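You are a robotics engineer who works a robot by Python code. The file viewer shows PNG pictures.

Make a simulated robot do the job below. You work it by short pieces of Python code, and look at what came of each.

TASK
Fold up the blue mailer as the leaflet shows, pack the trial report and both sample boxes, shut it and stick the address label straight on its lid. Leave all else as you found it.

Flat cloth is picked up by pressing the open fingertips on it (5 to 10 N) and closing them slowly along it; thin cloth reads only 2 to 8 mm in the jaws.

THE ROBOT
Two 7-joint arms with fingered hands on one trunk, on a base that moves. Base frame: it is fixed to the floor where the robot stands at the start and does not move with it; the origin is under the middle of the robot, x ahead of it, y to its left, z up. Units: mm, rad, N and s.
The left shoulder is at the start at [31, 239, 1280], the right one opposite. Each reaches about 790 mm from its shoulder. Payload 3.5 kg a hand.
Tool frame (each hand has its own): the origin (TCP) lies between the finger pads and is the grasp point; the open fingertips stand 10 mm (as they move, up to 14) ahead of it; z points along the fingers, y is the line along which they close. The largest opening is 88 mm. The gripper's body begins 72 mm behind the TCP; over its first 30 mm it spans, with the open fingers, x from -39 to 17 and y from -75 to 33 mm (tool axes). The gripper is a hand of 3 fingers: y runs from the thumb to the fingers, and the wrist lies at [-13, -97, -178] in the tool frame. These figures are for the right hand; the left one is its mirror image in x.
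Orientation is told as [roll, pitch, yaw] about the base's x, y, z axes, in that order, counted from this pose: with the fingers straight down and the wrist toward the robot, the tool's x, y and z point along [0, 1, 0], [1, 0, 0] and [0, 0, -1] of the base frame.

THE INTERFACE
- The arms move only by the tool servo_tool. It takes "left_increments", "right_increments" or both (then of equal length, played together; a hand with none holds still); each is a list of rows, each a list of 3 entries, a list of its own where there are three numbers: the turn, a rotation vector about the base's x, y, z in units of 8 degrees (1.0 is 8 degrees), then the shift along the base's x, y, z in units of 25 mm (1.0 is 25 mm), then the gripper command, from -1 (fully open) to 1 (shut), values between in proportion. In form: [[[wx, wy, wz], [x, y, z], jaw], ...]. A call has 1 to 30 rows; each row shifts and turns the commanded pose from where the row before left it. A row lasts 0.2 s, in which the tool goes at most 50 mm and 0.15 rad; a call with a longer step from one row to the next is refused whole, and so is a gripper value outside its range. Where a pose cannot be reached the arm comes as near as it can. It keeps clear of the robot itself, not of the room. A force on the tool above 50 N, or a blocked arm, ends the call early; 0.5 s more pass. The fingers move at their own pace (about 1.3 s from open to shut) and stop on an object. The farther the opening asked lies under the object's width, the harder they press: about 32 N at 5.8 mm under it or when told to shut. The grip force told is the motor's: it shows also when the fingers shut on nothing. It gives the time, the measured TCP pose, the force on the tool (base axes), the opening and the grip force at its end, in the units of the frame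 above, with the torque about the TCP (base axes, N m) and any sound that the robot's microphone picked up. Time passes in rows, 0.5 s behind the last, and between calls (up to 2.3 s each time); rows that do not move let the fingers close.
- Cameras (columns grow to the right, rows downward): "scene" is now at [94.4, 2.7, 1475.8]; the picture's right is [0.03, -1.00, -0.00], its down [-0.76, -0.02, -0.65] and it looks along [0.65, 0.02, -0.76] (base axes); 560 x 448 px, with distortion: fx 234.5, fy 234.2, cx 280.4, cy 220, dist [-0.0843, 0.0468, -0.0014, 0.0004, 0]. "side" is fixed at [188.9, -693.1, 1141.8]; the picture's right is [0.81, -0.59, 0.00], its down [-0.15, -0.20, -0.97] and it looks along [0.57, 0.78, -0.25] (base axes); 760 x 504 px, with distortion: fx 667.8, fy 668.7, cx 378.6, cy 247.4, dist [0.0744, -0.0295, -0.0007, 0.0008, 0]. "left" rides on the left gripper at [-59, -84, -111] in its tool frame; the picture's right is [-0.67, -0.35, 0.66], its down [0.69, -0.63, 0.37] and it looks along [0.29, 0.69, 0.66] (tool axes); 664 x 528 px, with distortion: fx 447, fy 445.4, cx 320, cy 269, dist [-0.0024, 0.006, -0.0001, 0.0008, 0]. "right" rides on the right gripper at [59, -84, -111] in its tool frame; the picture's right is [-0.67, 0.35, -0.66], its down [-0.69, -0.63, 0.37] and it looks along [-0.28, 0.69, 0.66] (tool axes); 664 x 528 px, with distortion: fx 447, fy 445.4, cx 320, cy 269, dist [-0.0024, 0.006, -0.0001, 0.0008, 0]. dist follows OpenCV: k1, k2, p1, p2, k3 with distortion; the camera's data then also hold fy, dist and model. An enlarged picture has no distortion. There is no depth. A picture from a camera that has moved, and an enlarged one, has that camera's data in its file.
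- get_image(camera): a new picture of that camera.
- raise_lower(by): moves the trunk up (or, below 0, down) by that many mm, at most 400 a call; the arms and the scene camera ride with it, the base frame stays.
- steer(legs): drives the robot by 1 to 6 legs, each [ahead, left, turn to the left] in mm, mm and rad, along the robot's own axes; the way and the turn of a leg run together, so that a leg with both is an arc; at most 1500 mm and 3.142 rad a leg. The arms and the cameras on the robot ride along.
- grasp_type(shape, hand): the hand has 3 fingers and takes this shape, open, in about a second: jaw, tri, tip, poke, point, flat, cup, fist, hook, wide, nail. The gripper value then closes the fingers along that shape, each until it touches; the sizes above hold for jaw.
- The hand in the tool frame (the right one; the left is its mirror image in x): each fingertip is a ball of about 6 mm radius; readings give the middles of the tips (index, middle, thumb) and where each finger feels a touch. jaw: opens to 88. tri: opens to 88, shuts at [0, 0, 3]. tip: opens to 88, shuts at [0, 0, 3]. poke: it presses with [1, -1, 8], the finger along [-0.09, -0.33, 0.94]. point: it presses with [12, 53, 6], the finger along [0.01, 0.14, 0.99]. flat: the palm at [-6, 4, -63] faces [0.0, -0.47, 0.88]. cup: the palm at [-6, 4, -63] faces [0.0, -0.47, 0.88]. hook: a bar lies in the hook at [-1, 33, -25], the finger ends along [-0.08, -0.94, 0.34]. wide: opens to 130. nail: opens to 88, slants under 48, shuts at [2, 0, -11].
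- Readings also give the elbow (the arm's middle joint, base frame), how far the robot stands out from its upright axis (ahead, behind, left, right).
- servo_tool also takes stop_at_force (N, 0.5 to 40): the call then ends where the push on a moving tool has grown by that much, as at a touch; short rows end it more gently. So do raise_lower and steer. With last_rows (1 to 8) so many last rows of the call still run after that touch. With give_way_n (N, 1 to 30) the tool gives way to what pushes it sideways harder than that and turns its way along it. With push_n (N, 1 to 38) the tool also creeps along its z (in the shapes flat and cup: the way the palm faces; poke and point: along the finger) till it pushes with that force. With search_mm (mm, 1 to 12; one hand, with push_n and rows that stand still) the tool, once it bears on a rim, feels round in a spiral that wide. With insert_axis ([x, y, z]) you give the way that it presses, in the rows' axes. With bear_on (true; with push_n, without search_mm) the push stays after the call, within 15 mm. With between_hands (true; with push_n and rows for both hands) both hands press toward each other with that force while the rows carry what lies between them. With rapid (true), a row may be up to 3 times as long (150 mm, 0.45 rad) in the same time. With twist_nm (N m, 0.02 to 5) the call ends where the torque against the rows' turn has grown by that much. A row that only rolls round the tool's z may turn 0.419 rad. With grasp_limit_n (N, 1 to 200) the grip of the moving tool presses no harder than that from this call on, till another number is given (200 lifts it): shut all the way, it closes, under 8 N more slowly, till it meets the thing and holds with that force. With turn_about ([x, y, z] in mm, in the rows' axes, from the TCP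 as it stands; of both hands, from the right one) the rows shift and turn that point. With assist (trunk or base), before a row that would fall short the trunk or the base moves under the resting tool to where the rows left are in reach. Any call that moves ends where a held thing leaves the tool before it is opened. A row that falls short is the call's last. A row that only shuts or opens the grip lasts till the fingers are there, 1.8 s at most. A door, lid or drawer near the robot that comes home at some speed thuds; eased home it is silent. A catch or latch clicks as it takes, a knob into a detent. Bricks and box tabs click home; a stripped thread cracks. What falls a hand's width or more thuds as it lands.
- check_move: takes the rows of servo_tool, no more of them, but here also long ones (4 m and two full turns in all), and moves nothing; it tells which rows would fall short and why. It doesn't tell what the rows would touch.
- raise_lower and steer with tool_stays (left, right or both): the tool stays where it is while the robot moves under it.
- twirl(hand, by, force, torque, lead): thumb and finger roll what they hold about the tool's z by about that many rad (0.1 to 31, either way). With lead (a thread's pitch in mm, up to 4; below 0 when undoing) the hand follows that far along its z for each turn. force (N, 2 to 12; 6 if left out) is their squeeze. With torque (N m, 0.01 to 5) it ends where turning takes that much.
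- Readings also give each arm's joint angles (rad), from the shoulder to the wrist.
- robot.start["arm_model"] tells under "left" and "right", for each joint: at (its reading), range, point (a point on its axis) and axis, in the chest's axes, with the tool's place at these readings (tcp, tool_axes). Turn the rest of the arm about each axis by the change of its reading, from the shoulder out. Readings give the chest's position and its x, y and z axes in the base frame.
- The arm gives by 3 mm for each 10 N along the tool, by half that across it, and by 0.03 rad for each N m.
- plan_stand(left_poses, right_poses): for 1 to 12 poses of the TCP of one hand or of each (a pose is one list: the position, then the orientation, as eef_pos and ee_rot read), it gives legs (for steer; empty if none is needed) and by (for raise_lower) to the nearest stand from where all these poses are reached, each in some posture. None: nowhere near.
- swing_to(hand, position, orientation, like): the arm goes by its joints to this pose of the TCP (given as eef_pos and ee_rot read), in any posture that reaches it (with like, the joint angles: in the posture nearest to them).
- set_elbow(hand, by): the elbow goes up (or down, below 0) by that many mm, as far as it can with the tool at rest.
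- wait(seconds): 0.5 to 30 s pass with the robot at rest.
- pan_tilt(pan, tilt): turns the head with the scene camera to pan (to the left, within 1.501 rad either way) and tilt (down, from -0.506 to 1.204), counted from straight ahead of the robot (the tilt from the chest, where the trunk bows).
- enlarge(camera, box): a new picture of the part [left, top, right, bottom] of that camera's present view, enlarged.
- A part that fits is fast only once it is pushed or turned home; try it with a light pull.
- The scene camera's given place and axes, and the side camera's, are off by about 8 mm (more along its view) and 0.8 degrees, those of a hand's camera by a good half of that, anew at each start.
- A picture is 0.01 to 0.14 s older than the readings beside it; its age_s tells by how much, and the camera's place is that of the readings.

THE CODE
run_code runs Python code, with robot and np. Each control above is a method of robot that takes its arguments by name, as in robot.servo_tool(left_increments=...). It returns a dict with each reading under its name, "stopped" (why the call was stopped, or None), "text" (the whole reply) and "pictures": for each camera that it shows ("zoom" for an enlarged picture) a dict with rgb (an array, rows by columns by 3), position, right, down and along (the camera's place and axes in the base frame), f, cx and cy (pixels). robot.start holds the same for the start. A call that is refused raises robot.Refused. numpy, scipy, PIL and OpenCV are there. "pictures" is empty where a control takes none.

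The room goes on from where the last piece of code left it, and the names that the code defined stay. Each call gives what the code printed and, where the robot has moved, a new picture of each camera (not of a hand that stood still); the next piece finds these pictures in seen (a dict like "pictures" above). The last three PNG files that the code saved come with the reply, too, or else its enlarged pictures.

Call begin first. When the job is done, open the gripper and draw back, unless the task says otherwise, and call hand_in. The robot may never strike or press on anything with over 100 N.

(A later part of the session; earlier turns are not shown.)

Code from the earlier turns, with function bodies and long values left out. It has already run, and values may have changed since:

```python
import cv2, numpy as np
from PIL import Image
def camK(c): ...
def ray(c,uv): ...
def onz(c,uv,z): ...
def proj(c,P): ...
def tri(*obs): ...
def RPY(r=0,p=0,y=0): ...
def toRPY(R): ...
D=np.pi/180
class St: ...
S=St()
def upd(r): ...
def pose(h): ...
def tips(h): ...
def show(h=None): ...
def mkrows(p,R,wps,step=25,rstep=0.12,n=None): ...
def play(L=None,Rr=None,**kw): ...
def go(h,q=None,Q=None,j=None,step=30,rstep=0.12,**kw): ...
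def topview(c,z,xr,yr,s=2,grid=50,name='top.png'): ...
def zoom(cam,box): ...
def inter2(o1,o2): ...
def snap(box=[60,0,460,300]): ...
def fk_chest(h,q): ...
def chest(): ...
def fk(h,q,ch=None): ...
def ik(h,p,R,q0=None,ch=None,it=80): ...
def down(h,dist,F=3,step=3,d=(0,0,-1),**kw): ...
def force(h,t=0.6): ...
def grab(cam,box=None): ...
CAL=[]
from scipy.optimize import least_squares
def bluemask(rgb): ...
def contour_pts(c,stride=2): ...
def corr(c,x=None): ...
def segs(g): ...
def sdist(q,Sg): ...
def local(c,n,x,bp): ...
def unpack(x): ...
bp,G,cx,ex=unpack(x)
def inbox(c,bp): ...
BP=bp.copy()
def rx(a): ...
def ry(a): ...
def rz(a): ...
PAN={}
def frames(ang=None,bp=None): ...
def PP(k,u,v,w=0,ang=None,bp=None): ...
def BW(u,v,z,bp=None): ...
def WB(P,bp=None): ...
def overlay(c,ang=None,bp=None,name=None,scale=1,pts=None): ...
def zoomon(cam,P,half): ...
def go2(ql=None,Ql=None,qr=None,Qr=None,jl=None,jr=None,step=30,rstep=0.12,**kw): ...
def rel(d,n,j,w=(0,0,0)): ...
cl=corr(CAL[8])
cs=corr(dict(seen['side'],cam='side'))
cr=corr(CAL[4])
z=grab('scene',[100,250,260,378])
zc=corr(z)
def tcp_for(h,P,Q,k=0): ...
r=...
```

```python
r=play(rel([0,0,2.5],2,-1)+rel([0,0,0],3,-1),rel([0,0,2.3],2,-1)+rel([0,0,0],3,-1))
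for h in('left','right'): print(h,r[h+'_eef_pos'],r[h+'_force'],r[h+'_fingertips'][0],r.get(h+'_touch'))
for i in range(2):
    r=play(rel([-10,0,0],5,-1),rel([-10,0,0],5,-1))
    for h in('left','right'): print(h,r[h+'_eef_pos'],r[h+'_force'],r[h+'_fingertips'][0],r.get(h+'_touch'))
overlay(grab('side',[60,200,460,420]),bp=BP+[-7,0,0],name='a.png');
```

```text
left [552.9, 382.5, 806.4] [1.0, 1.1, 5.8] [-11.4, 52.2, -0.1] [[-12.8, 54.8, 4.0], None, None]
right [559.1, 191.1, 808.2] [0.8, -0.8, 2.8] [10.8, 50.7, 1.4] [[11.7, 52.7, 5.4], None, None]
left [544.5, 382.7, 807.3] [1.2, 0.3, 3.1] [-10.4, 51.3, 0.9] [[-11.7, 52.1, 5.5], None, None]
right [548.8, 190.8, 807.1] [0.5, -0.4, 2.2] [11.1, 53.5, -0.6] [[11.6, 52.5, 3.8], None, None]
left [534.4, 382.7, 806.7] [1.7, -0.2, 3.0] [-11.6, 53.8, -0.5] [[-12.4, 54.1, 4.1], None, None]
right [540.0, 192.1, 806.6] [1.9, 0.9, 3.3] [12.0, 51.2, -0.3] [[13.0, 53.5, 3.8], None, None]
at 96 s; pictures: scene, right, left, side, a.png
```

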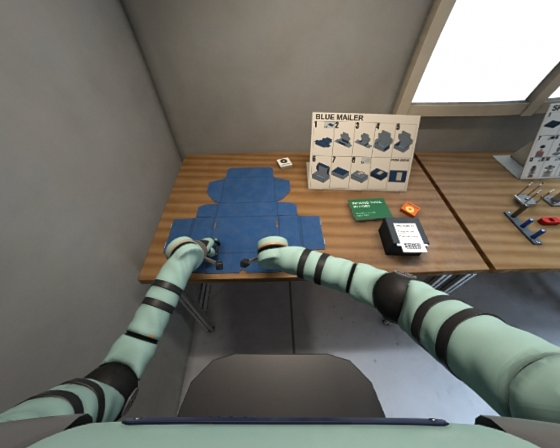

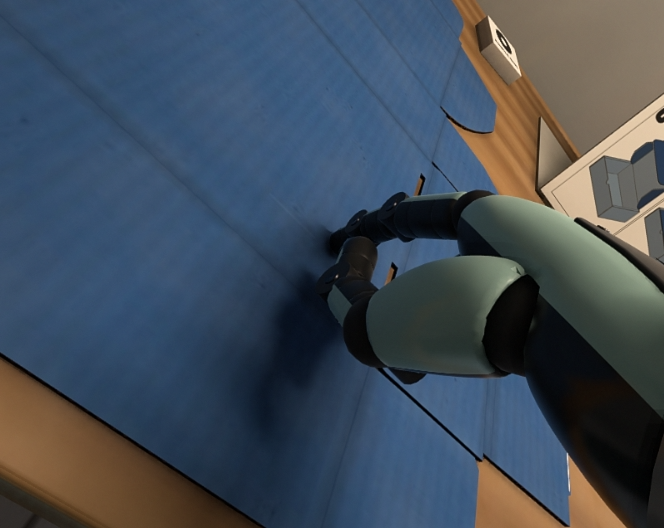

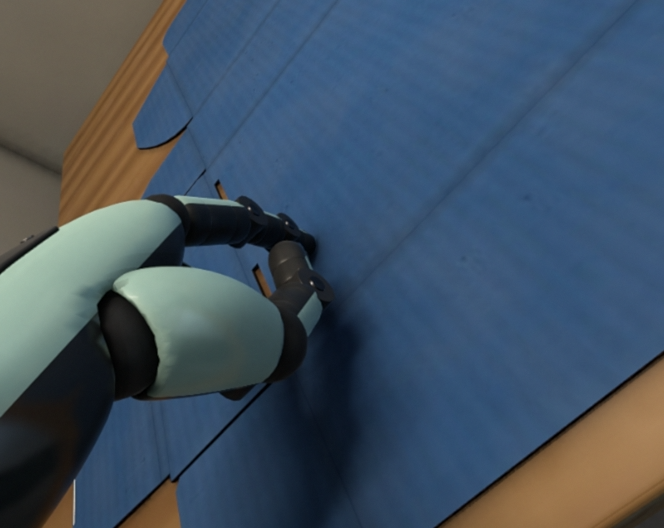

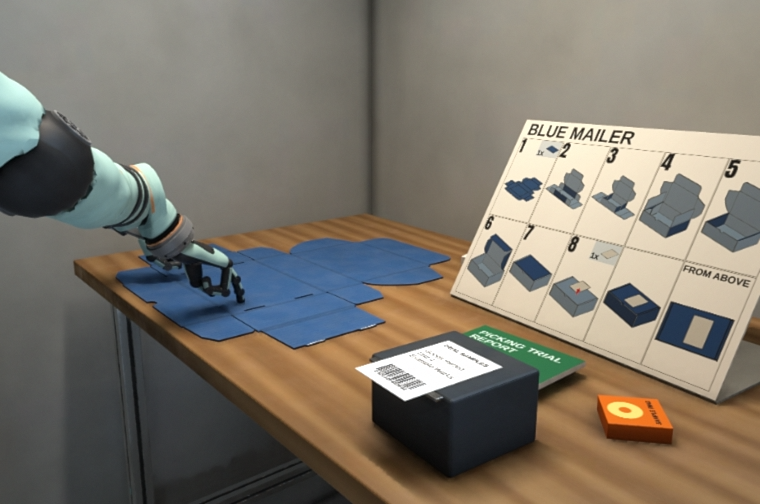

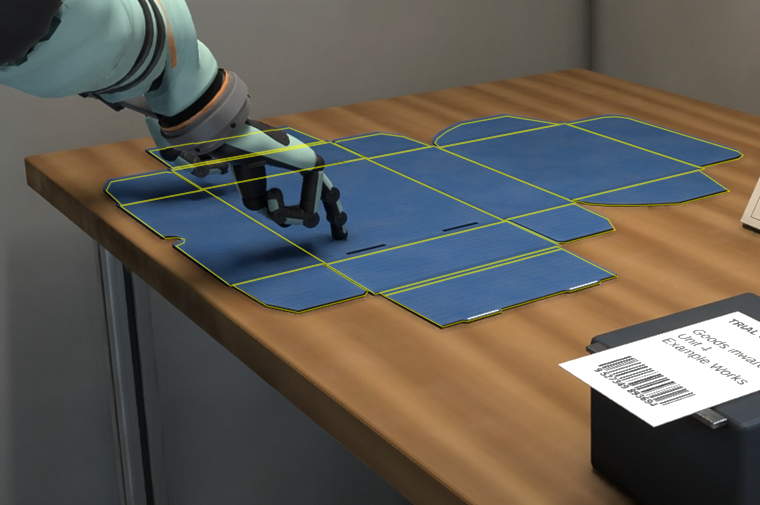

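```python
def fitflat(cams,bp0,keep=None):
    bp=np.array(bp0,float); Sg=segs(G); NPs=[]
    for c in cams:
        p=contour_pts(c); K,d,_,_=camK(c); n=cv2.undistortPoints(p[:,None],K,d)[:,0]; NPs.append(np.c_[n,np.ones(len(n))])
    for thr in [15,8,4,2.5]:
        sel=[]
        for c,n in zip(cams,NPs):
            q=local(c,n,None,bp); q[:,1]=abs(q[:,1]); dd,k,t=sdist(q,Sg); ok=(dd<thr)&(t>0.03)&(t<0.97)
            if keep is not None: ok&=keep(q)
            sel.append((n[ok],k[ok]))
        def res(b):
            out=[]
            for c,(n,k) in zip(cams,sel):
                q=local(c,n,None,b); q[:,1]=abs(q[:,1]); a=Sg[k,0];d=Sg[k,1]-a; d/=np.linalg.norm(d,axis=1)[:,None]
                out.append((q-a)[:,0]*d[:,1]-(q-a)[:,1]*d[:,0])
            return np.concatenate(out)
        s=least_squares(res,bp,loss='soft_l1'); bp=s.x
    print('fit',bp,np.sqrt(np.mean(s.fun**2)),[len(a[0]) for a in sel]); return bp
play(rel([0,0,30],3,-1),rel([0,0,30],3,-1))
BP=fitflat([grab('side',[60,200,460,420]),grab('scene',[150,150,340,290])],BP+[-6,0,0])
r=upd(robot.steer(legs=[[60,0,0]])); print(r['robot x, y, heading'])
FT={'left':np.array([-11.2,52.3,0.]),'right':np.array([11.2,52.3,0.])}
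def tcpP(h,P,Q): return np.array(P,float)-Q@FT[h]
go2(tcpP('left',BW(93,207,35),RPY()),RPY(),tcpP('right',BW(93,-207,35),RPY()),RPY()); show(); print(S.last['left_elbow'],S.last['stands out'])
go2(tcpP('left',BW(93,207,12),RPY()),RPY(),tcpP('right',BW(93,-207,12),RPY()),RPY(),step=8)
r=down('left',10,F=1.5,step=1); print(WB(tips('left')[0]),r['left_force'],r.get('left_touch'))
r=down('right',10,F=1.5,step=1); print(WB(tips('right')[0]),r['right_force'],r.get('right_touch'))
```

```text
fit [635.09 287.54   2.31] 0.741759710431961 [526, 470]
[114.0, 158.5, 0.001]
left pos [665.3, 509.5, 836.0] rot [-0.2 -0.2 -0.1] F [0.0, -0.6, 0.6] w 80.7 ff 0.0 point
right pos [682.8, 74.4, 836.6] rot [ 0.1  0.1 -0.1] F [0.1, -0.4, -0.4] w 0.0 ff 0.0 point
[278.4, 512.1, 1037.4] [631.0, 262.0, 424.0, 359.0]
STOPPED stopped in row 10 (left hand): the force on the tool changed by as much as was asked; the commanded pose now lies on the row's line, as far along as the tool got
[ 93.74 203.9    3.04] [-0.3, -0.1, 1.7] [[-12.0, 52.9, 5.2], None, None]
STOPPED stopped in row 10 (right hand): the force on the tool changed by as much as was asked; the commanded pose now lies on the row's line, as far along as the tool got
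[  93.43 -207.23    4.63] [-0.4, -0.1, 1.6] [[12.4, 52.8, 3.0], None, None]
at 107 s; pictures: scene, right, left, side, 113_zoom.png, 114_zoom.png
```

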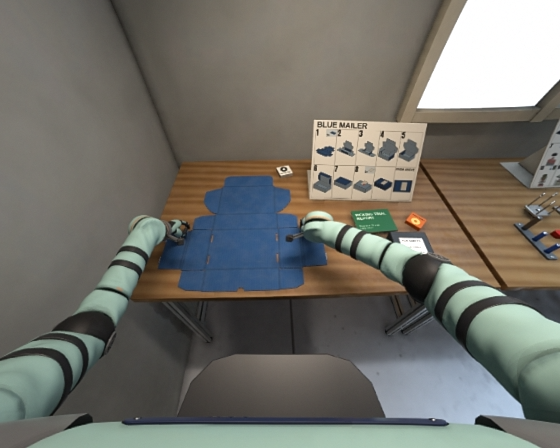

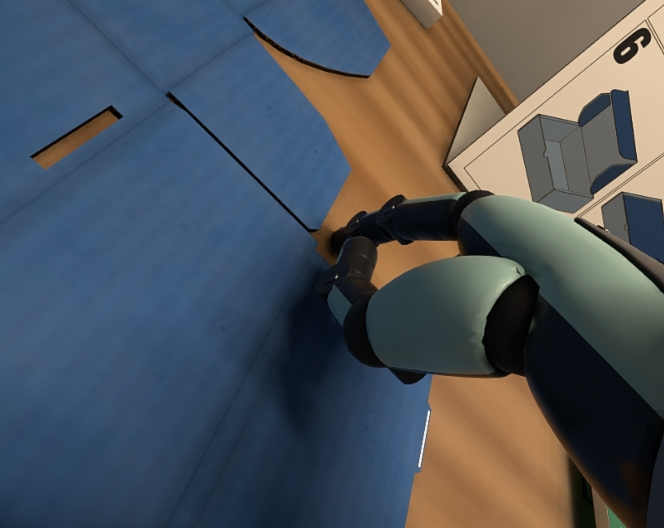

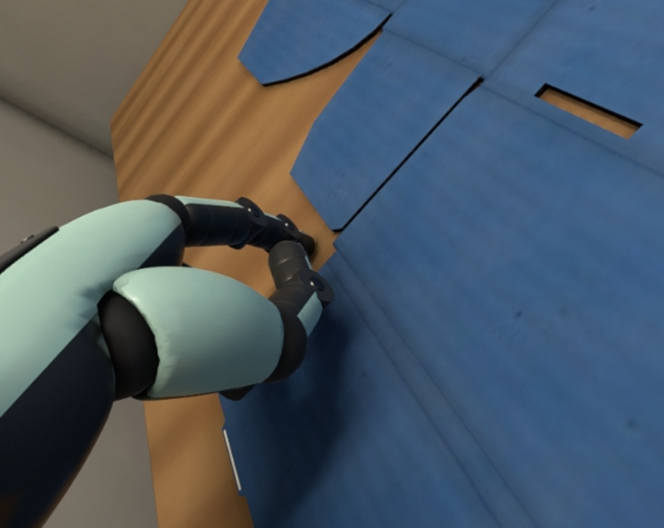

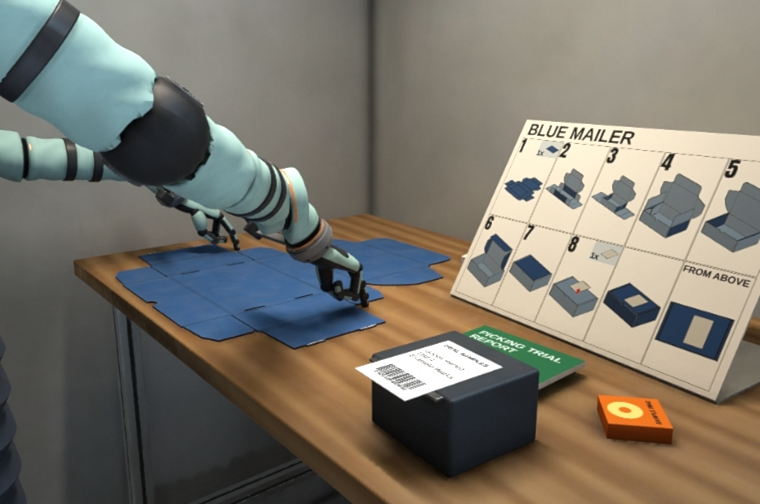

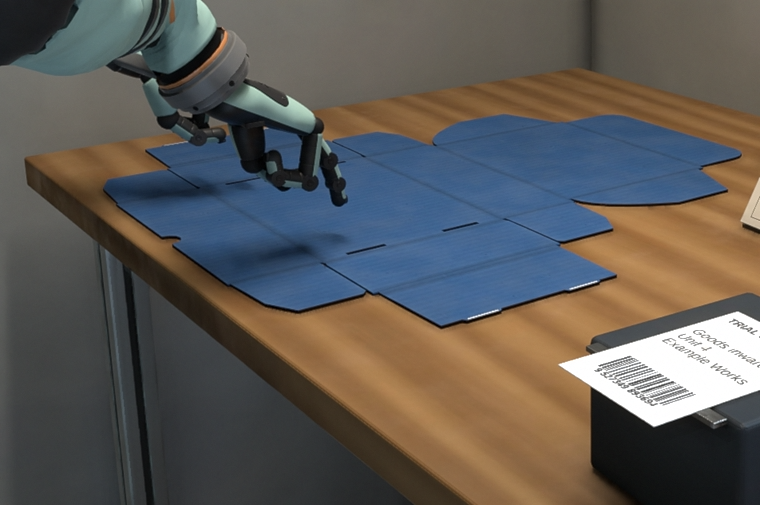

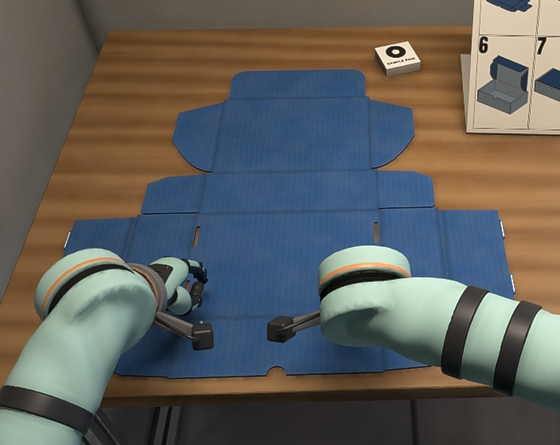

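```python
r=play(rel([-70,-6,0],20,-1),rel([-70,-6,0],20,-1)); show()
BP=fitflat([grab('side',[60,200,460,420]),grab('scene',[140,160,340,320])],BP+[-59,-1,0])
print(WB(tips('left')[0]),WB(tips('right')[0]))
```

```text
left pos [599.3, 503.6, 804.9] rot [ 0.3 -0.3  0.1] F [-0.6, -0.3, 1.5] w 0.0 ff 0.1 point
right pos [610.9, 67.0, 804.7] rot [-0.1 -0.1 -0.1] F [-0.3, 0.1, 0.5] w 0.0 ff 0.1 point
fit [575.55 283.93   1.81] 0.7551858941632874 [170, 414]
[ 82.83 206.51   4.95] [  80.24 -207.92    4.69]
at 112 s; pictures: scene, right, left, side, 122_zoom.png, 123_zoom.png
```

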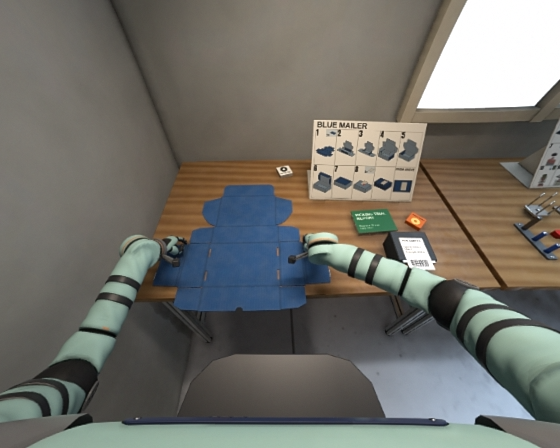

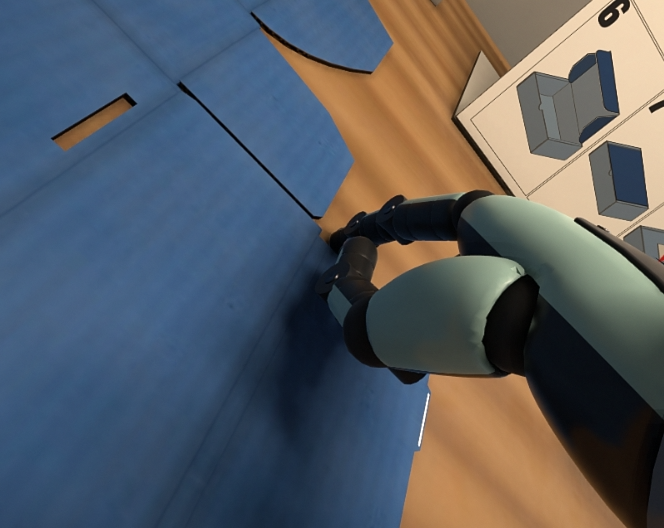

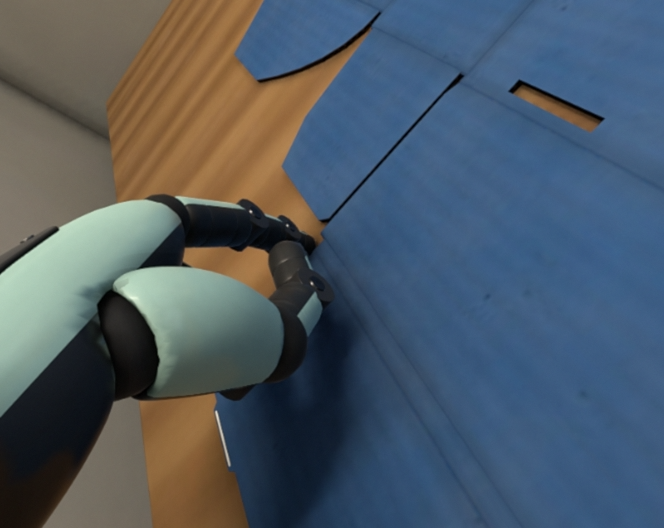

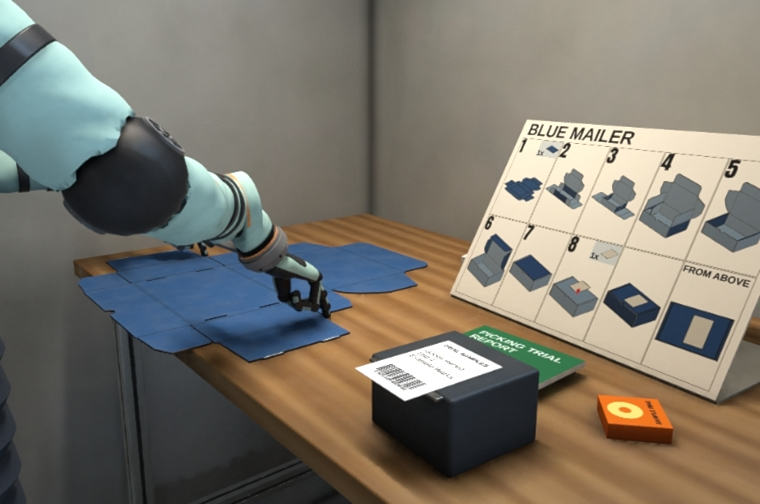

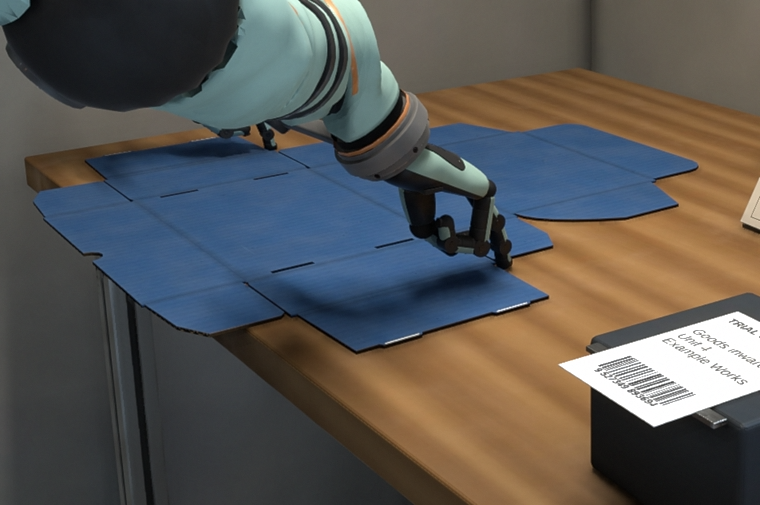

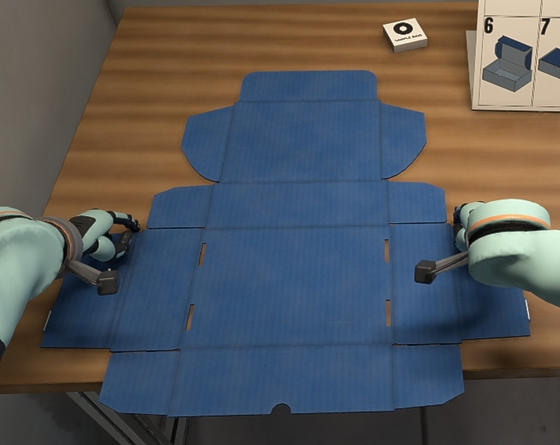

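```python
r=play(rel([0,-7,0],3,-1)+rel([-25,-85,0],22,-1),rel([0,0,0],3,-1)+rel([-25,-85,0],22,-1)); show()
BP=fitflat([grab('side',[60,200,460,420]),grab('scene',[170,160,370,320])],BP+[-25,-84,0])
print(WB(tips('left')[0]),WB(tips('right')[0]))
```

```text
left pos [574.2, 410.4, 805.8] rot [ 0.3 -0.2  0.1] F [0.5, 0.8, 0.7] w 80.6 ff 0.0 point
right pos [589.4, -20.8, 805.4] rot [ 0.2  0.  -0.1] F [0.3, 0.0, 0.0] w 80.8 ff 0.0 point
fit [550.32 196.72   2.54] 0.68709164883484 [145, 390]
[ 85.16 198.57   5.34] [  83.06 -210.45    4.73]
at 118 s; pictures: scene, right, left, side, 126_zoom.png, 127_zoom.png
```

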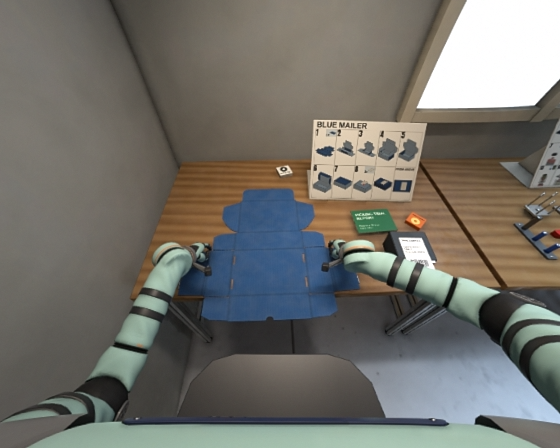

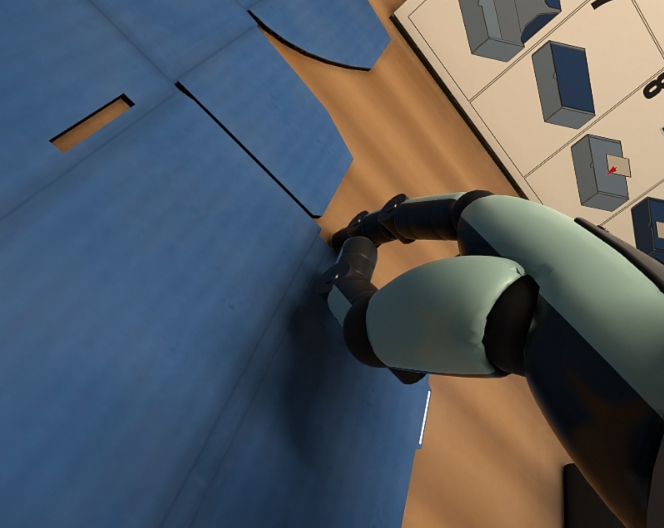

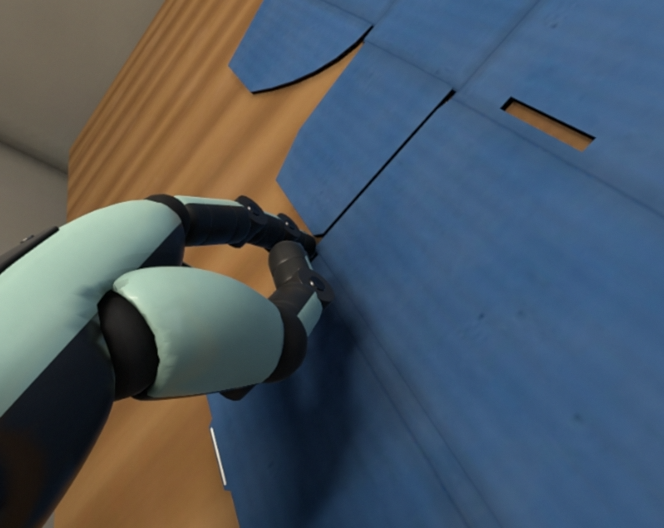

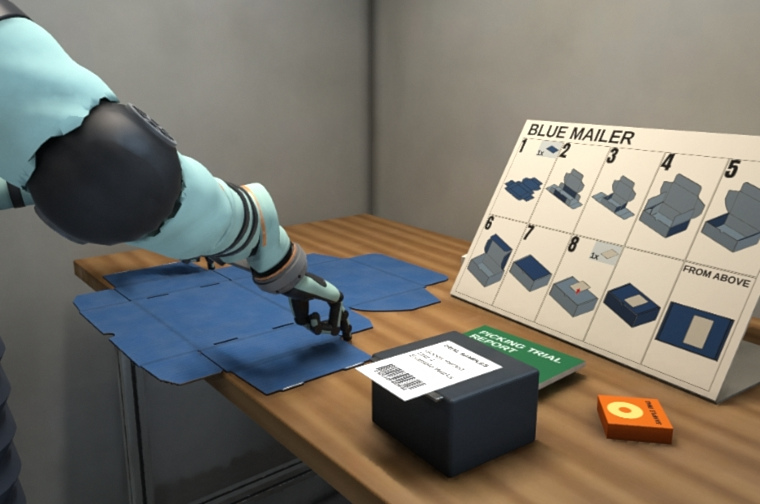

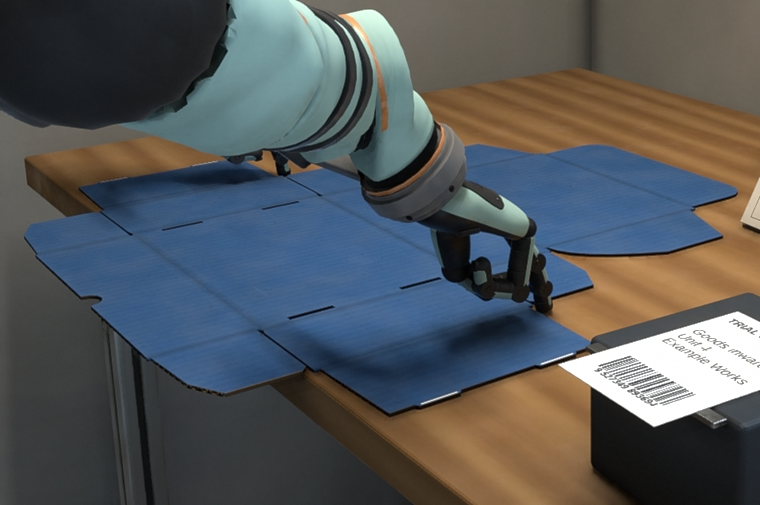

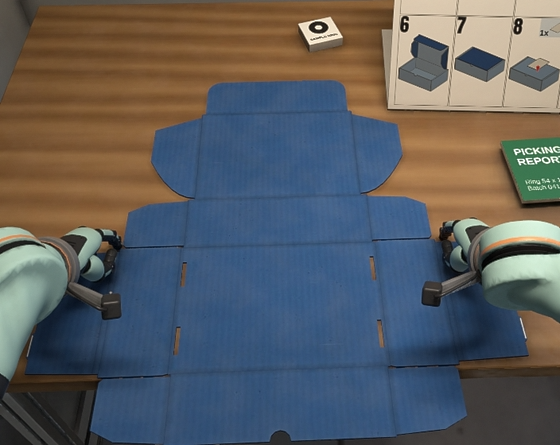

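```python
play(rel([3,3,50],4,-1),rel([3,-3,50],4,-1))
def chain(name,pts,r):
    out=[]
    for a,b in zip(pts[:-1],pts[1:]):
        a=np.array(a,float);b=np.array(b,float); n=max(2,int(np.linalg.norm(b-a)/(r*0.7))+1)
        out+=[(name,a+(b-a)*t,r) for t in np.linspace(0,1,n)]
    return out
def handmodel(shape):
    s=chain('palm',[(7,22,-70),(2,-45,-108)],12)+chain('palm',[(-12,22,-70),(-14,-45,-108)],12)
    ax=np.array([0,-0.627,-0.778]); e2=np.array([0,0.778,-0.627]); c=np.array([-13,-60,-128.])
    for a in np.arange(0,360,30)*D:
        for t in (0,15): s.append(('flange',c+ax*t+25*(np.cos(a)*e2+np.sin(a)*np.array([1,0,0])),13))
    s+=chain('wrist',[(-13,-82,-158),(-13,-100,-185)],40)+chain('cam',[(15,-75,-135),(60,-90,-122)],9)+[('cam',np.array([62,-92,-119.]),19)]
    cur=chain('mid',[(-8,26,-66),(-8,24,-23),(-8,-2,-25),(-8,-5,-43)],7)
    def th(m,i,t): return chain('thenar',[(3,-25,-88),0.75*np.array(m)+0.25*np.array((3,-25,-88))],14)+chain('thumb',[m,m],10)+chain('thumb',[m,i],7)+chain('thumbtip',[i,t],6)
    def fi(n,x,p,d,t): return chain(n,[(x+(3 if x>0 else 0),27,-67),(x,)+p,(x,)+d],7)+chain(n+'tip',[(x,)+d,(x,)+t],6)
    if shape=='jaw': s+=fi('idx',5,(37,-32),(44.6,-11.4),(49.6,2.3))+fi('mid',-8.5,(37,-32),(44.6,-11.4),(50,3))+th((1,-39.4,-46),(0,-47.6,-16.5),(0,-50.4,0.6))
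    if shape=='shut': s+=fi('idx',5,(26,-27),(13,-8),(5,2.3))+fi('mid',-8.5,(26,-27),(13,-8),(5,3))+th((1,-23,-42),(0,-11,-14),(0,-6,2))
    if shape=='nail': s+=fi('idx',1,(46.5,-38),(41,-17),(29.7,-9.8))+cur+th((1,-40.5,-46),(0,-49,-16.5),(0,-30,-11))
    if shape=='point': s+=fi('idx',11,(41,-32),(48,-12),(52.5,0))+cur+th((12,-8,-48),(14,9,-24),(15,26,-23))
    if shape=='poke': s+=fi('idx',3,(18,-32),(4,-12),(-1,2.5))+cur+th((5,-31,-47),(5,-14,-25),(5,-3,-34))
    return [a[0] for a in s],np.array([a[1] for a in s]),np.array([a[2] for a in s],float)
HM={k:handmodel(k) for k in ['jaw','shut','nail','point','poke']}
def hand_world(h,shape,p,R,q=None):
    n,c,r=HM[shape]; c=c*([-1,1,1] if h=='left' else 1); n=list(n); c=c@R.T+p
    if q is not None:
        pts=fk(h,q)[2]; e=chain('forearm',[pts[5],pts[3]],46)+chain('upper',[pts[3],pts[1]],62)
        n+=[a[0] for a in e]; c=np.vstack([c,[a[1] for a in e]]); r=np.r_[r,[a[2] for a in e]]
    return n,c,r
def panel_dist(k,T,c):
    R,t=T[k]; q=(c-t)@R; poly=np.array(PAN[k][3],float); Sg=np.stack([poly,np.roll(poly,-1,0)],1)
    d=sdist(q[:,:2],Sg)[0]; ins=np.array([cv2.pointPolygonTest(poly.astype('f4'),(float(a),float(b)),False)>0 for a,b in q[:,:2]])
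    d[ins]=0; return np.hypot(d,np.maximum(abs(q[:,2])-1.5,0))
OBST={'dispenser':([540,-320,800],[665,-190,880]),'report':([690,-255,800],[815,-105,830]),'leaflet':([872,-400,800],[1100,47,1110]),'table':([461,-450,760],[1130,620,800]),'wall':([-500,665,0],[1200,800,2500])}
def clear(h,shape,p,R,ang=None,q=None,other=None,lim=12,skip=()):
    n,c,r=hand_world(h,shape,p,R,q); T=frames(ang); out={}
    def add(k,d):
        for nm in set(n):
            i=[j for j,x in enumerate(n) if x==nm]; m=d[i].min()
            if m<lim and (nm,k) not in skip: out[nm+'/'+k]=round(float(m))
    for k in PAN: add(k,panel_dist(k,T,c)-r)
    for k,(lo,hi) in OBST.items(): add(k,np.linalg.norm(np.maximum(np.maximum(np.array(lo)-c,c-np.array(hi)),0),axis=1)-r)
    if other is not None:
        _,c2,r2=other; add('other',(np.linalg.norm(c[:,None]-c2,axis=2)-r2).min(1)-r)
    return dict(sorted(out.items(),key=lambda a:a[1]))
def ORI(pitch=0,yaw=0,roll=0): return RPY(roll*D,pitch*D,(yaw+BP[2])*D)
def wallpt(k,r,v,th,off=6.):
    s=-1 if k=='F' else 1
    return PP(k,s*(80+r),v,-off,{k:th})
QL=ORI(0,-55); pL=BW(10,35,9)
qL,e,pts=ik('left',pL,QL); print('L',qL,e,pts[3]); HL=hand_world('left','jaw',pL,QL,qL)
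print(clear('left','jaw',pL,QL,{'F':125},qL)); print(clear('left','jaw',pL,QL,{'F':90},qL))
for yaw in (25,45):
  q=None
  for th in (-5,20,45,90,125):
    QR=ORI(-35,yaw); P=wallpt('F',60,-25,th,off=16 if th<10 else 7); p=tcpP('right',P,QR); q,e,pts=ik('right',p,QR,q)
    print(yaw,th,P,q,round(e,3),pts[5],clear('right','point',p,QR,{'F':max(th,0)},q,HL))
```

```text
L [ 0.37  0.28 -0.52  1.44  0.98 -1.15 -0.12] 0.00014261722260080315 [ 261.24  459.07 1009.37]
{'midtip/floor': -3, 'idxtip/floor': -2, 'thumbtip/floor': -1, 'midtip/table': 0, 'idxtip/table': 1, 'thumbtip/table': 2, 'mid/floor': 10, 'idx/floor': 10, 'thenar/F': 11}
{'midtip/floor': -3, 'idxtip/floor': -2, 'thumbtip/floor': -1, 'midtip/table': 0, 'idxtip/table': 1, 'thumbtip/table': 2, 'mid/floor': 10, 'idx/floor': 10}
25 -5 [413.19 165.62 780.33] [ 0.08  0.46 -1.32  1.53 -1.2  -0.88  2.16] 0.0 [225.39  40.85 840.49] {'idx/F': -1, 'idxtip/F': 6, 'mid/F': 10}
25 20 [412.79 165.6  815.44] [ 0.05  0.51 -1.29  1.7  -1.08 -0.88  1.99] 0.0 [224.99  40.8  875.58] {'idx/F': -5, 'idxtip/F': -4, 'mid/F': 9}
25 45 [424.18 166.11 838.98] [ 0.07  0.54 -1.27  1.79 -0.98 -0.88  1.88] 0.0 [236.38  41.3  899.1 ] {'idxtip/F': -1, 'idx/F': 0}
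25 90 [464.51 167.89 861.5 ] [ 0.15  0.54 -1.22  1.83 -0.81 -0.86  1.76] 0.0 [276.71  43.07 921.64] {'idxtip/F': -1, 'idx/F': 8}
25 125 [500.16 169.47 854.66] [ 0.22  0.51 -1.19  1.74 -0.79 -0.8   1.78] 0.0 [312.38  44.68 914.85] {'idxtip/F': -1, 'idx/F': 10}
45 -5 [413.19 165.62 780.33] [-0.28  0.19 -0.52  1.5  -1.4   0.42  1.08] 0.001 [279.45 -15.84 840.84] {'idx/F': -4, 'mid/F': -2, 'idxtip/F': 6, 'palm/F': 11}
45 20 [412.79 165.6  815.44] [-0.27  0.32 -0.63  1.67 -1.55  0.26  1.44] 0.001 [278.96 -16.01 875.31] {'idx/F': -7, 'idxtip/F': -5, 'mid/F': -3, 'thumbtip/F': 12}
45 45 [424.18 166.11 838.98] [-0.23  0.37 -0.67  1.76 -1.9   0.23  1.87] 0.001 [290.37 -15.51 898.87] {'idx/F': -2, 'idxtip/F': -1, 'mid/F': 4}
45 90 [464.51 167.89 861.5 ] [-0.18  0.29 -0.55  1.77 -2.15  0.4   2.02] 0.001 [330.61 -13.56 921.76] {'idxtip/F': -1, 'idx/F': 6, 'mid/F': 11}
45 125 [500.16 169.47 854.66] [-0.07  0.27 -0.55  1.66 -2.07  0.39  1.99] 0.001 [366.35 -11.94 915.  ] {'idxtip/F': -1, 'idx/F': 9, 'mid/F': 10}
at 120 s; pictures: scene, right, left, side
```

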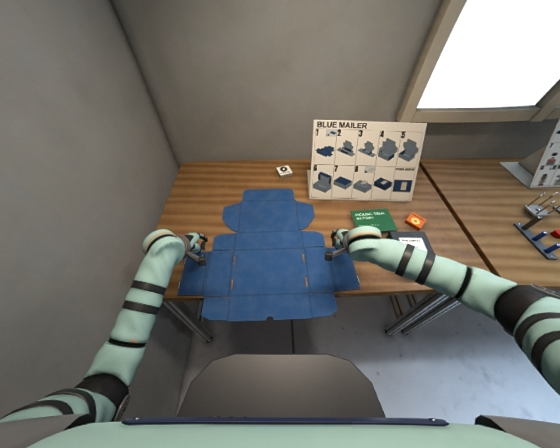

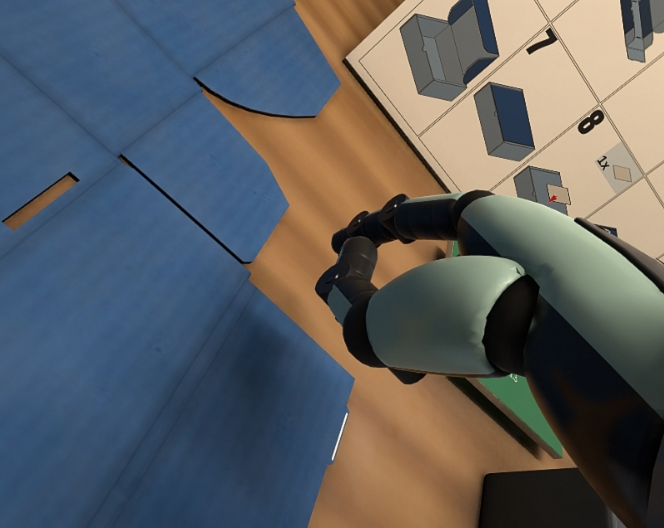

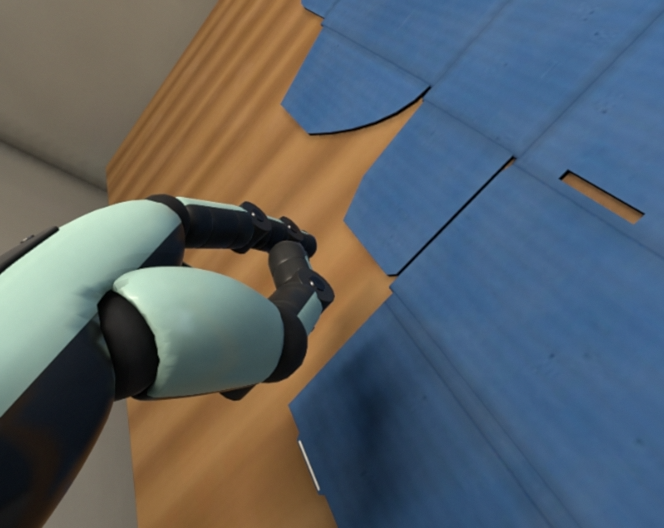

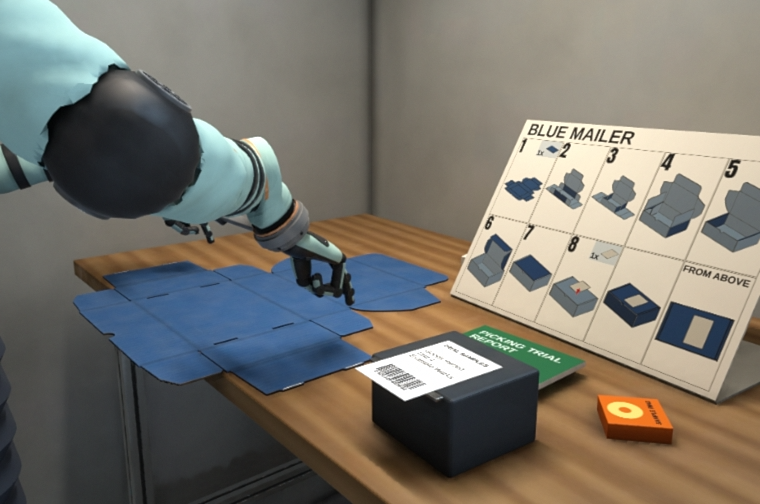

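```python
def path(h,wps,step=25,rstep=0.12,check=True,**kw):
    p,R=pose(h); wps=[(w[0],R if w[1] is None else w[1],w[2] if len(w)>2 else S.jaw[h]) for w in wps]
    rows=mkrows(p,R,wps,step,rstep)
    if check and len(rows)<=30:
        t=robot.check_move(**{h+'_increments':rows})['text']
        if 'every row is in reach' not in t: print('CHECK',t); raise RuntimeError('unreachable')
    return play(rows,None,**kw) if h=='left' else play(None,rows,**kw)
def ppath(h,wps,**kw): return path(h,[(tcpP(h,P,Q),Q) for P,Q in wps],**kw)
def shape(h,s,j=-1):
    upd(robot.grasp_type(shape=s,hand=h)); S.jaw[h]=-1
    if j!=-1: setjaw(h,j)
def setjaw(h,j,n=2,**kw):
    rows=[[[0,0,0],[0,0,0],j]]*n
    return play(rows if h=='left' else None,rows if h=='right' else None,**kw)
def press(h,F=10,n=6):
    rows=[[[0,0,0],[0,0,0],S.jaw[h]]]*n
    r=play(rows if h=='left' else None,rows if h=='right' else None,push_n=F,bear_on=True); print('press',r[h+'_eef_pos'],r[h+'_force'],r.get(h+'_touch')); return r
play(rel([0,0,50],3,-1),rel([0,0,50],3,-1))
r=upd(robot.steer(legs=[[-70,0,0]])); print(r['robot x, y, heading'])
shape('left','jaw')
QL=ORI(0,-55)
path('left',[(BW(12,10,70),QL),(BW(12,10,16),QL)]); show('left'); print(S.last['left_elbow'])
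down('left',10,F=3,step=1.5); press('left',14)
QR=ORI(-38,25)
ppath('right',[(BW(-190,-40,70),QR)]); 
ppath('right',[(BW(-185,-40,-22),QR),(BW(-143,-25,-22),QR)],step=15); show(); print(S.last['right_elbow'],S.last['right_joint angles'],WB(tips('right')[0]))
```

```text
[39.8, 157.9, 0.002]
left pos [561.3, 206.5, 815.9] rot [  0.    0.  -52.1] F [0.1, -0.9, 0.2] w 79.4 ff 0.0 jaw
[261.8, 430.0, 1047.1]
STOPPED stopped in row 6 (left hand): the force on the tool changed by as much as was asked; the commanded pose now lies on the row's line, as far along as the tool got
press [561.5, 206.4, 811.5] [-1.9, 4.2, 15.2] [None, [8.0, 53.1, 10.9], [-0.2, -49.8, 7.6]]
CHECK right hand would fall short: row 5, 6, 7 (row 5: the arm would meet the robot's body; short by 13.0 mm and 0.0 rad; another posture of the arm reaches the last pose; with assist the robot looks for a place from which the rows are in reach)
right fingertips at the last pose, as now bent (base frame): [[409.0, 165.0, 780.0], [350.0, 113.0, 781.0], [375.0, 152.0, 781.0]]
Traceback (most recent call last):
  File "code27", line 27, in <module>
    ppath('right',[(BW(-185,-40,-22),QR),(BW(-143,-25,-22),QR)],step=15); show(); print(S.last['right_elbow'],S.last['right_joint angles'],WB(tips('right')[0]))
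    ~~~~~^^^^^^^^^^^^^^^^^^^^^^^^^^^^^^^^^^^^^^^^^^^^^^^^^^^^^^^^^^^^^^^
  File "code27", line 9, in ppath
    def ppath(h,wps,**kw): return path(h,[(tcpP(h,P,Q),Q) for P,Q in wps],**kw)
                                  ~~~~^^^^^^^^^^^^^^^^^^^^^^^^^^^^^^^^^^^^^^^^^
  File "code27", line 7, in path
    if 'every row is in reach' not in t: print('CHECK',t); raise RuntimeError('unreachable')
                                                           ^^^^^^^^^^^^^^^^^^^^^^^^^^^^^^^^^
RuntimeError: unreachable
at 134 s; pictures: scene, right, left, side
```

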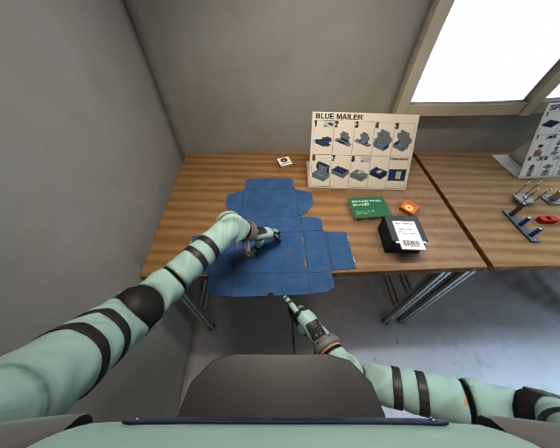

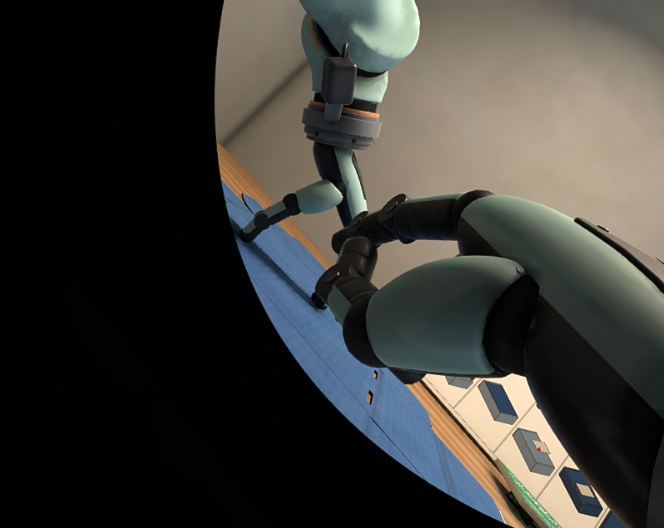

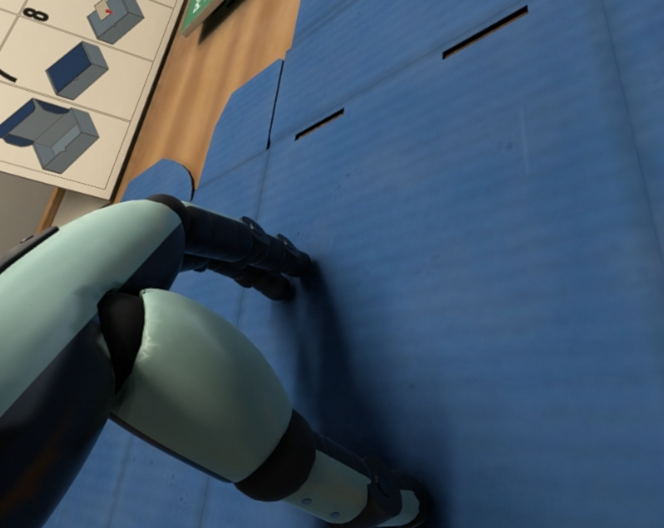

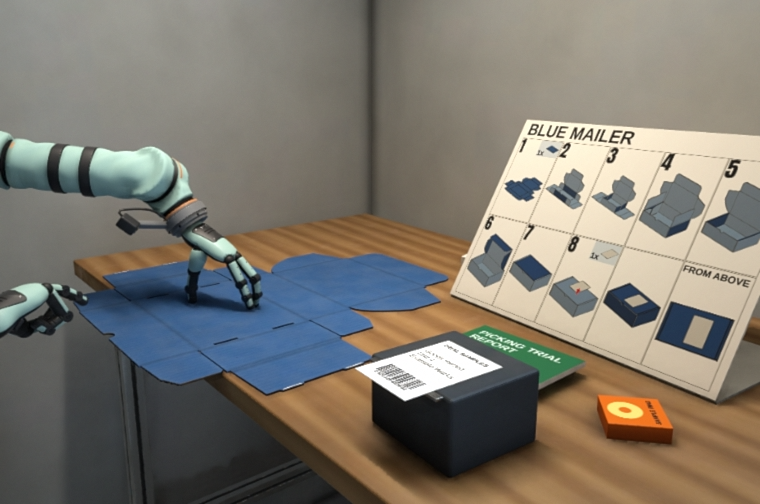

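```python
show(); print(S.last['right_elbow'],S.last['right_joint angles'],S.last['chest position'])
def chk(h,wps,step=40,rstep=0.14,point=True):
    p,R=pose(h); w=[((tcpP(h,P,Q) if point else P),Q,S.jaw[h]) for P,Q in wps]; rows=mkrows(p,R,w,step,rstep)
    if len(rows)>30: rows=mkrows(p,R,w,n=[max(1,30//len(w))]*len(w))
    return robot.check_move(**{h+'_increments':rows})['text'].split('\n')[0]
for pit,yaw,v in [(-38,45,-40),(-30,40,-40),(-30,25,-40),(-38,55,-30)]:
    Q=ORI(pit,yaw)
    print(pit,yaw,chk('right',[(BW(-175,v-15,60),Q),(BW(-172,v-15,-22),Q),(BW(-143,v,-22),Q),(wallpt('F',60,v,45),Q),(wallpt('F',60,v,125),Q)]))
```

```text
left pos [561.4, 205.7, 811.2] rot [  0.2  -1.1 -52.5] F [0.1, 2.8, 14.7] w 76.3 ff 0.1 jaw
right pos [332.0, 119.4, 836.9] rot [  0.1 -37.9  27.2] F [-1.2, -0.9, -1.2] w 80.8 ff 0.0 point
[109.0, -237.9, 1023.4] [0.164, 0.642, -1.347, 1.899, -0.92, -0.993, 1.969] [19.6, 158.2, 1276.2]
-38 45 every row is in reach
-30 40 every row is in reach
-30 25 every row is in reach
-38 55 every row is in reach
at 136 s; pictures: scene, side
```

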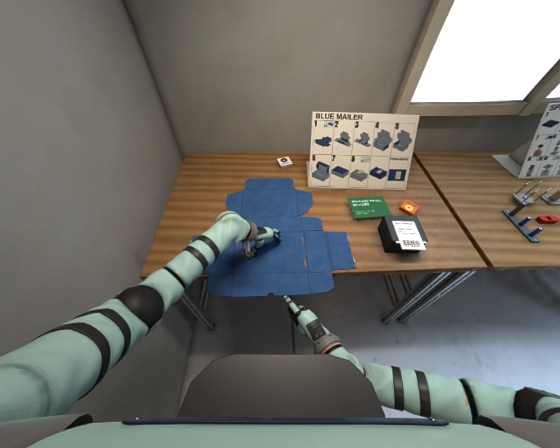

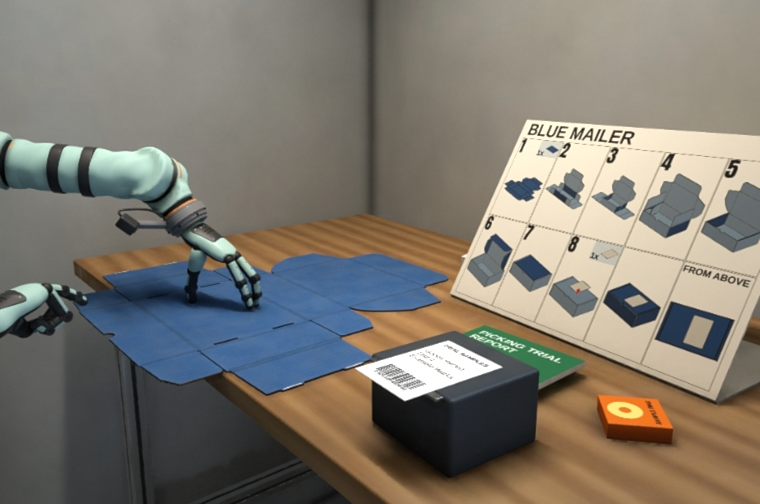

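```python
QR=ORI(-36,40); v=-38
ppath('right',[(BW(-175,v-15,60),QR),(BW(-172,v-15,-22),QR),(BW(-142,v,-22),QR)],step=15); show('right'); print(force('right'))
for th,off in [(5,15),(15,13),(30,10),(45,8)]:
    ppath('right',[(wallpt('F',60,v,th,off),QR)],step=5,check=False); print(th,force('right'),S.last['left_force'],S.last.get('right_touch'),S.last['right_fingertips'][0])
overlay(grab('side',[40,220,400,420]),{'F':45},name='a.png');
```

```text
right pos [385.9, 115.5, 748.3] rot [ -0.2 -36.4  43. ] F [-2.6, -0.5, -0.9] w 80.8 ff 0.0 point
[-1.6 -0.3 -0.6]
5 [-2.2 -0.9 -3.7] [-1.7, 5.3, 13.9] [[7.5, 51.2, -32.0], None, None] [10.8, 51.2, 0.5]
15 [-2.6 -1.6 -3. ] [0.2, 2.4, 14.7] [[8.3, 52.3, -28.8], None, None] [11.4, 50.8, 0.1]
30 [-1.6 -0.9 -3.1] [0.1, 3.1, 14.2] [[8.0, 52.8, -24.8], None, None] [10.6, 54.3, 0.0]
45 [-2.4  0.  -3.6] [1.7, 2.2, 13.8] [[8.3, 54.8, -15.7], None, None] [11.5, 52.5, 0.0]
at 150 s; pictures: scene, right, side, a.png
```

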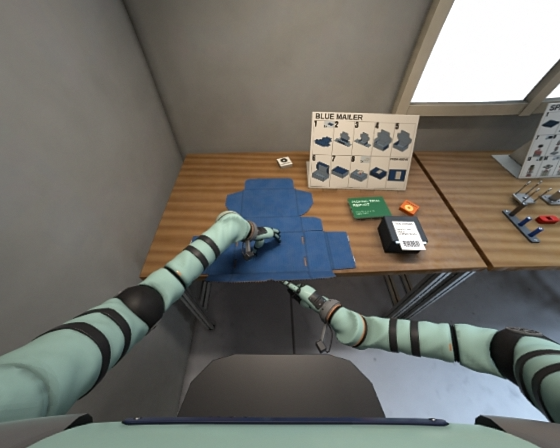

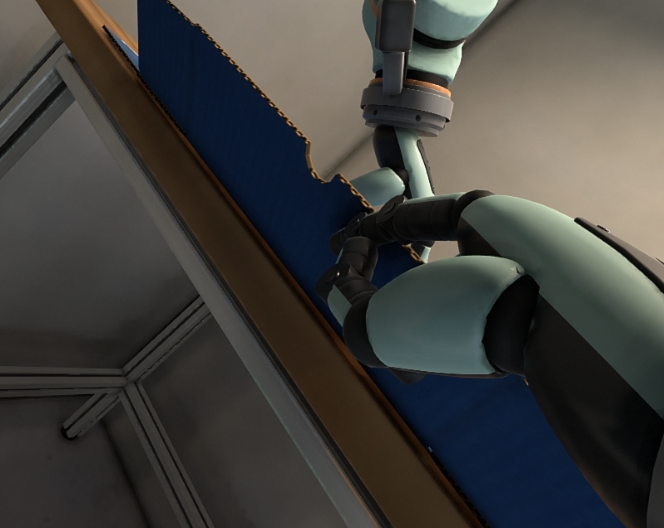

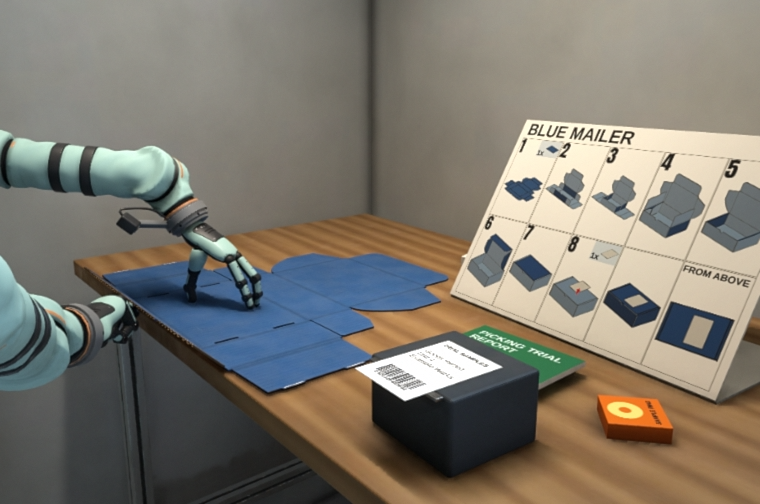

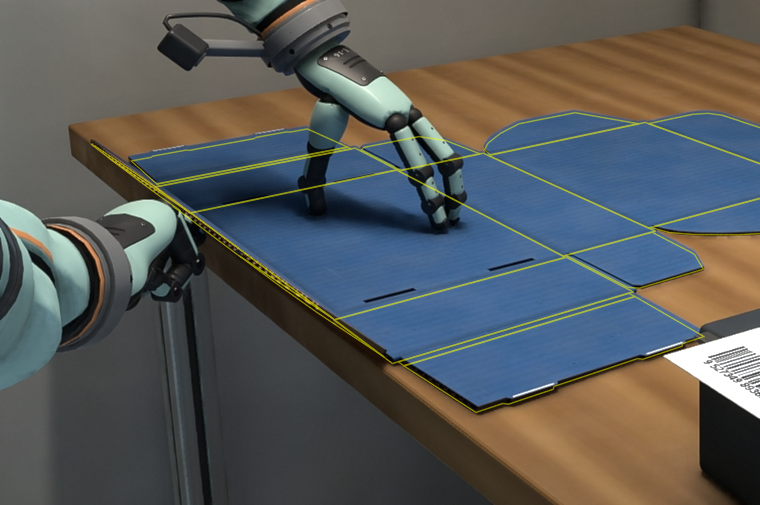

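```python
for th,off in [(60,7),(75,6),(90,6),(100,6),(110,6)]:
    ppath('right',[(wallpt('F',60,v,th,off),QR)],step=6,check=False); print(th,force('right'),S.last['left_force'],S.last.get('right_touch'),S.last['right_fingertips'][0])
a=overlay(grab('side',[40,220,400,420]),{'F':110})
ppath('right',[(BW(-130,v,65),QR)],step=8,check=False)
b=overlay(grab('side',[40,220,400,420]),{'F':90})
Image.fromarray(np.vstack([a,b])).save('a.png')
```

```text
60 [-3.2  0.6 -3.8] [1.8, 1.2, 14.1] [[9.5, 57.8, -3.1], None, None] [12.1, 51.1, -1.1]
75 [-3.9  0.1 -2.3] [1.2, 1.6, 12.6] [[9.5, 60.5, 3.0], None, None] [10.9, 53.4, 0.0]
90 [-3.7  0.4 -0.4] [1.2, 1.3, 14.2] [[8.9, 59.5, 4.3], None, None] [12.2, 53.8, -1.1]
100 [-2.8 -0.7  2.1] [1.5, 1.3, 13.4] [[9.7, 58.0, 4.0], None, None] [12.4, 53.4, 0.0]
110 [-3.  -1.1  0.8] [1.4, 1.9, 13.1] [[7.9, 55.0, 5.2], None, None] [10.6, 49.4, 0.2]
at 164 s; pictures: scene, right, side, a.png
```

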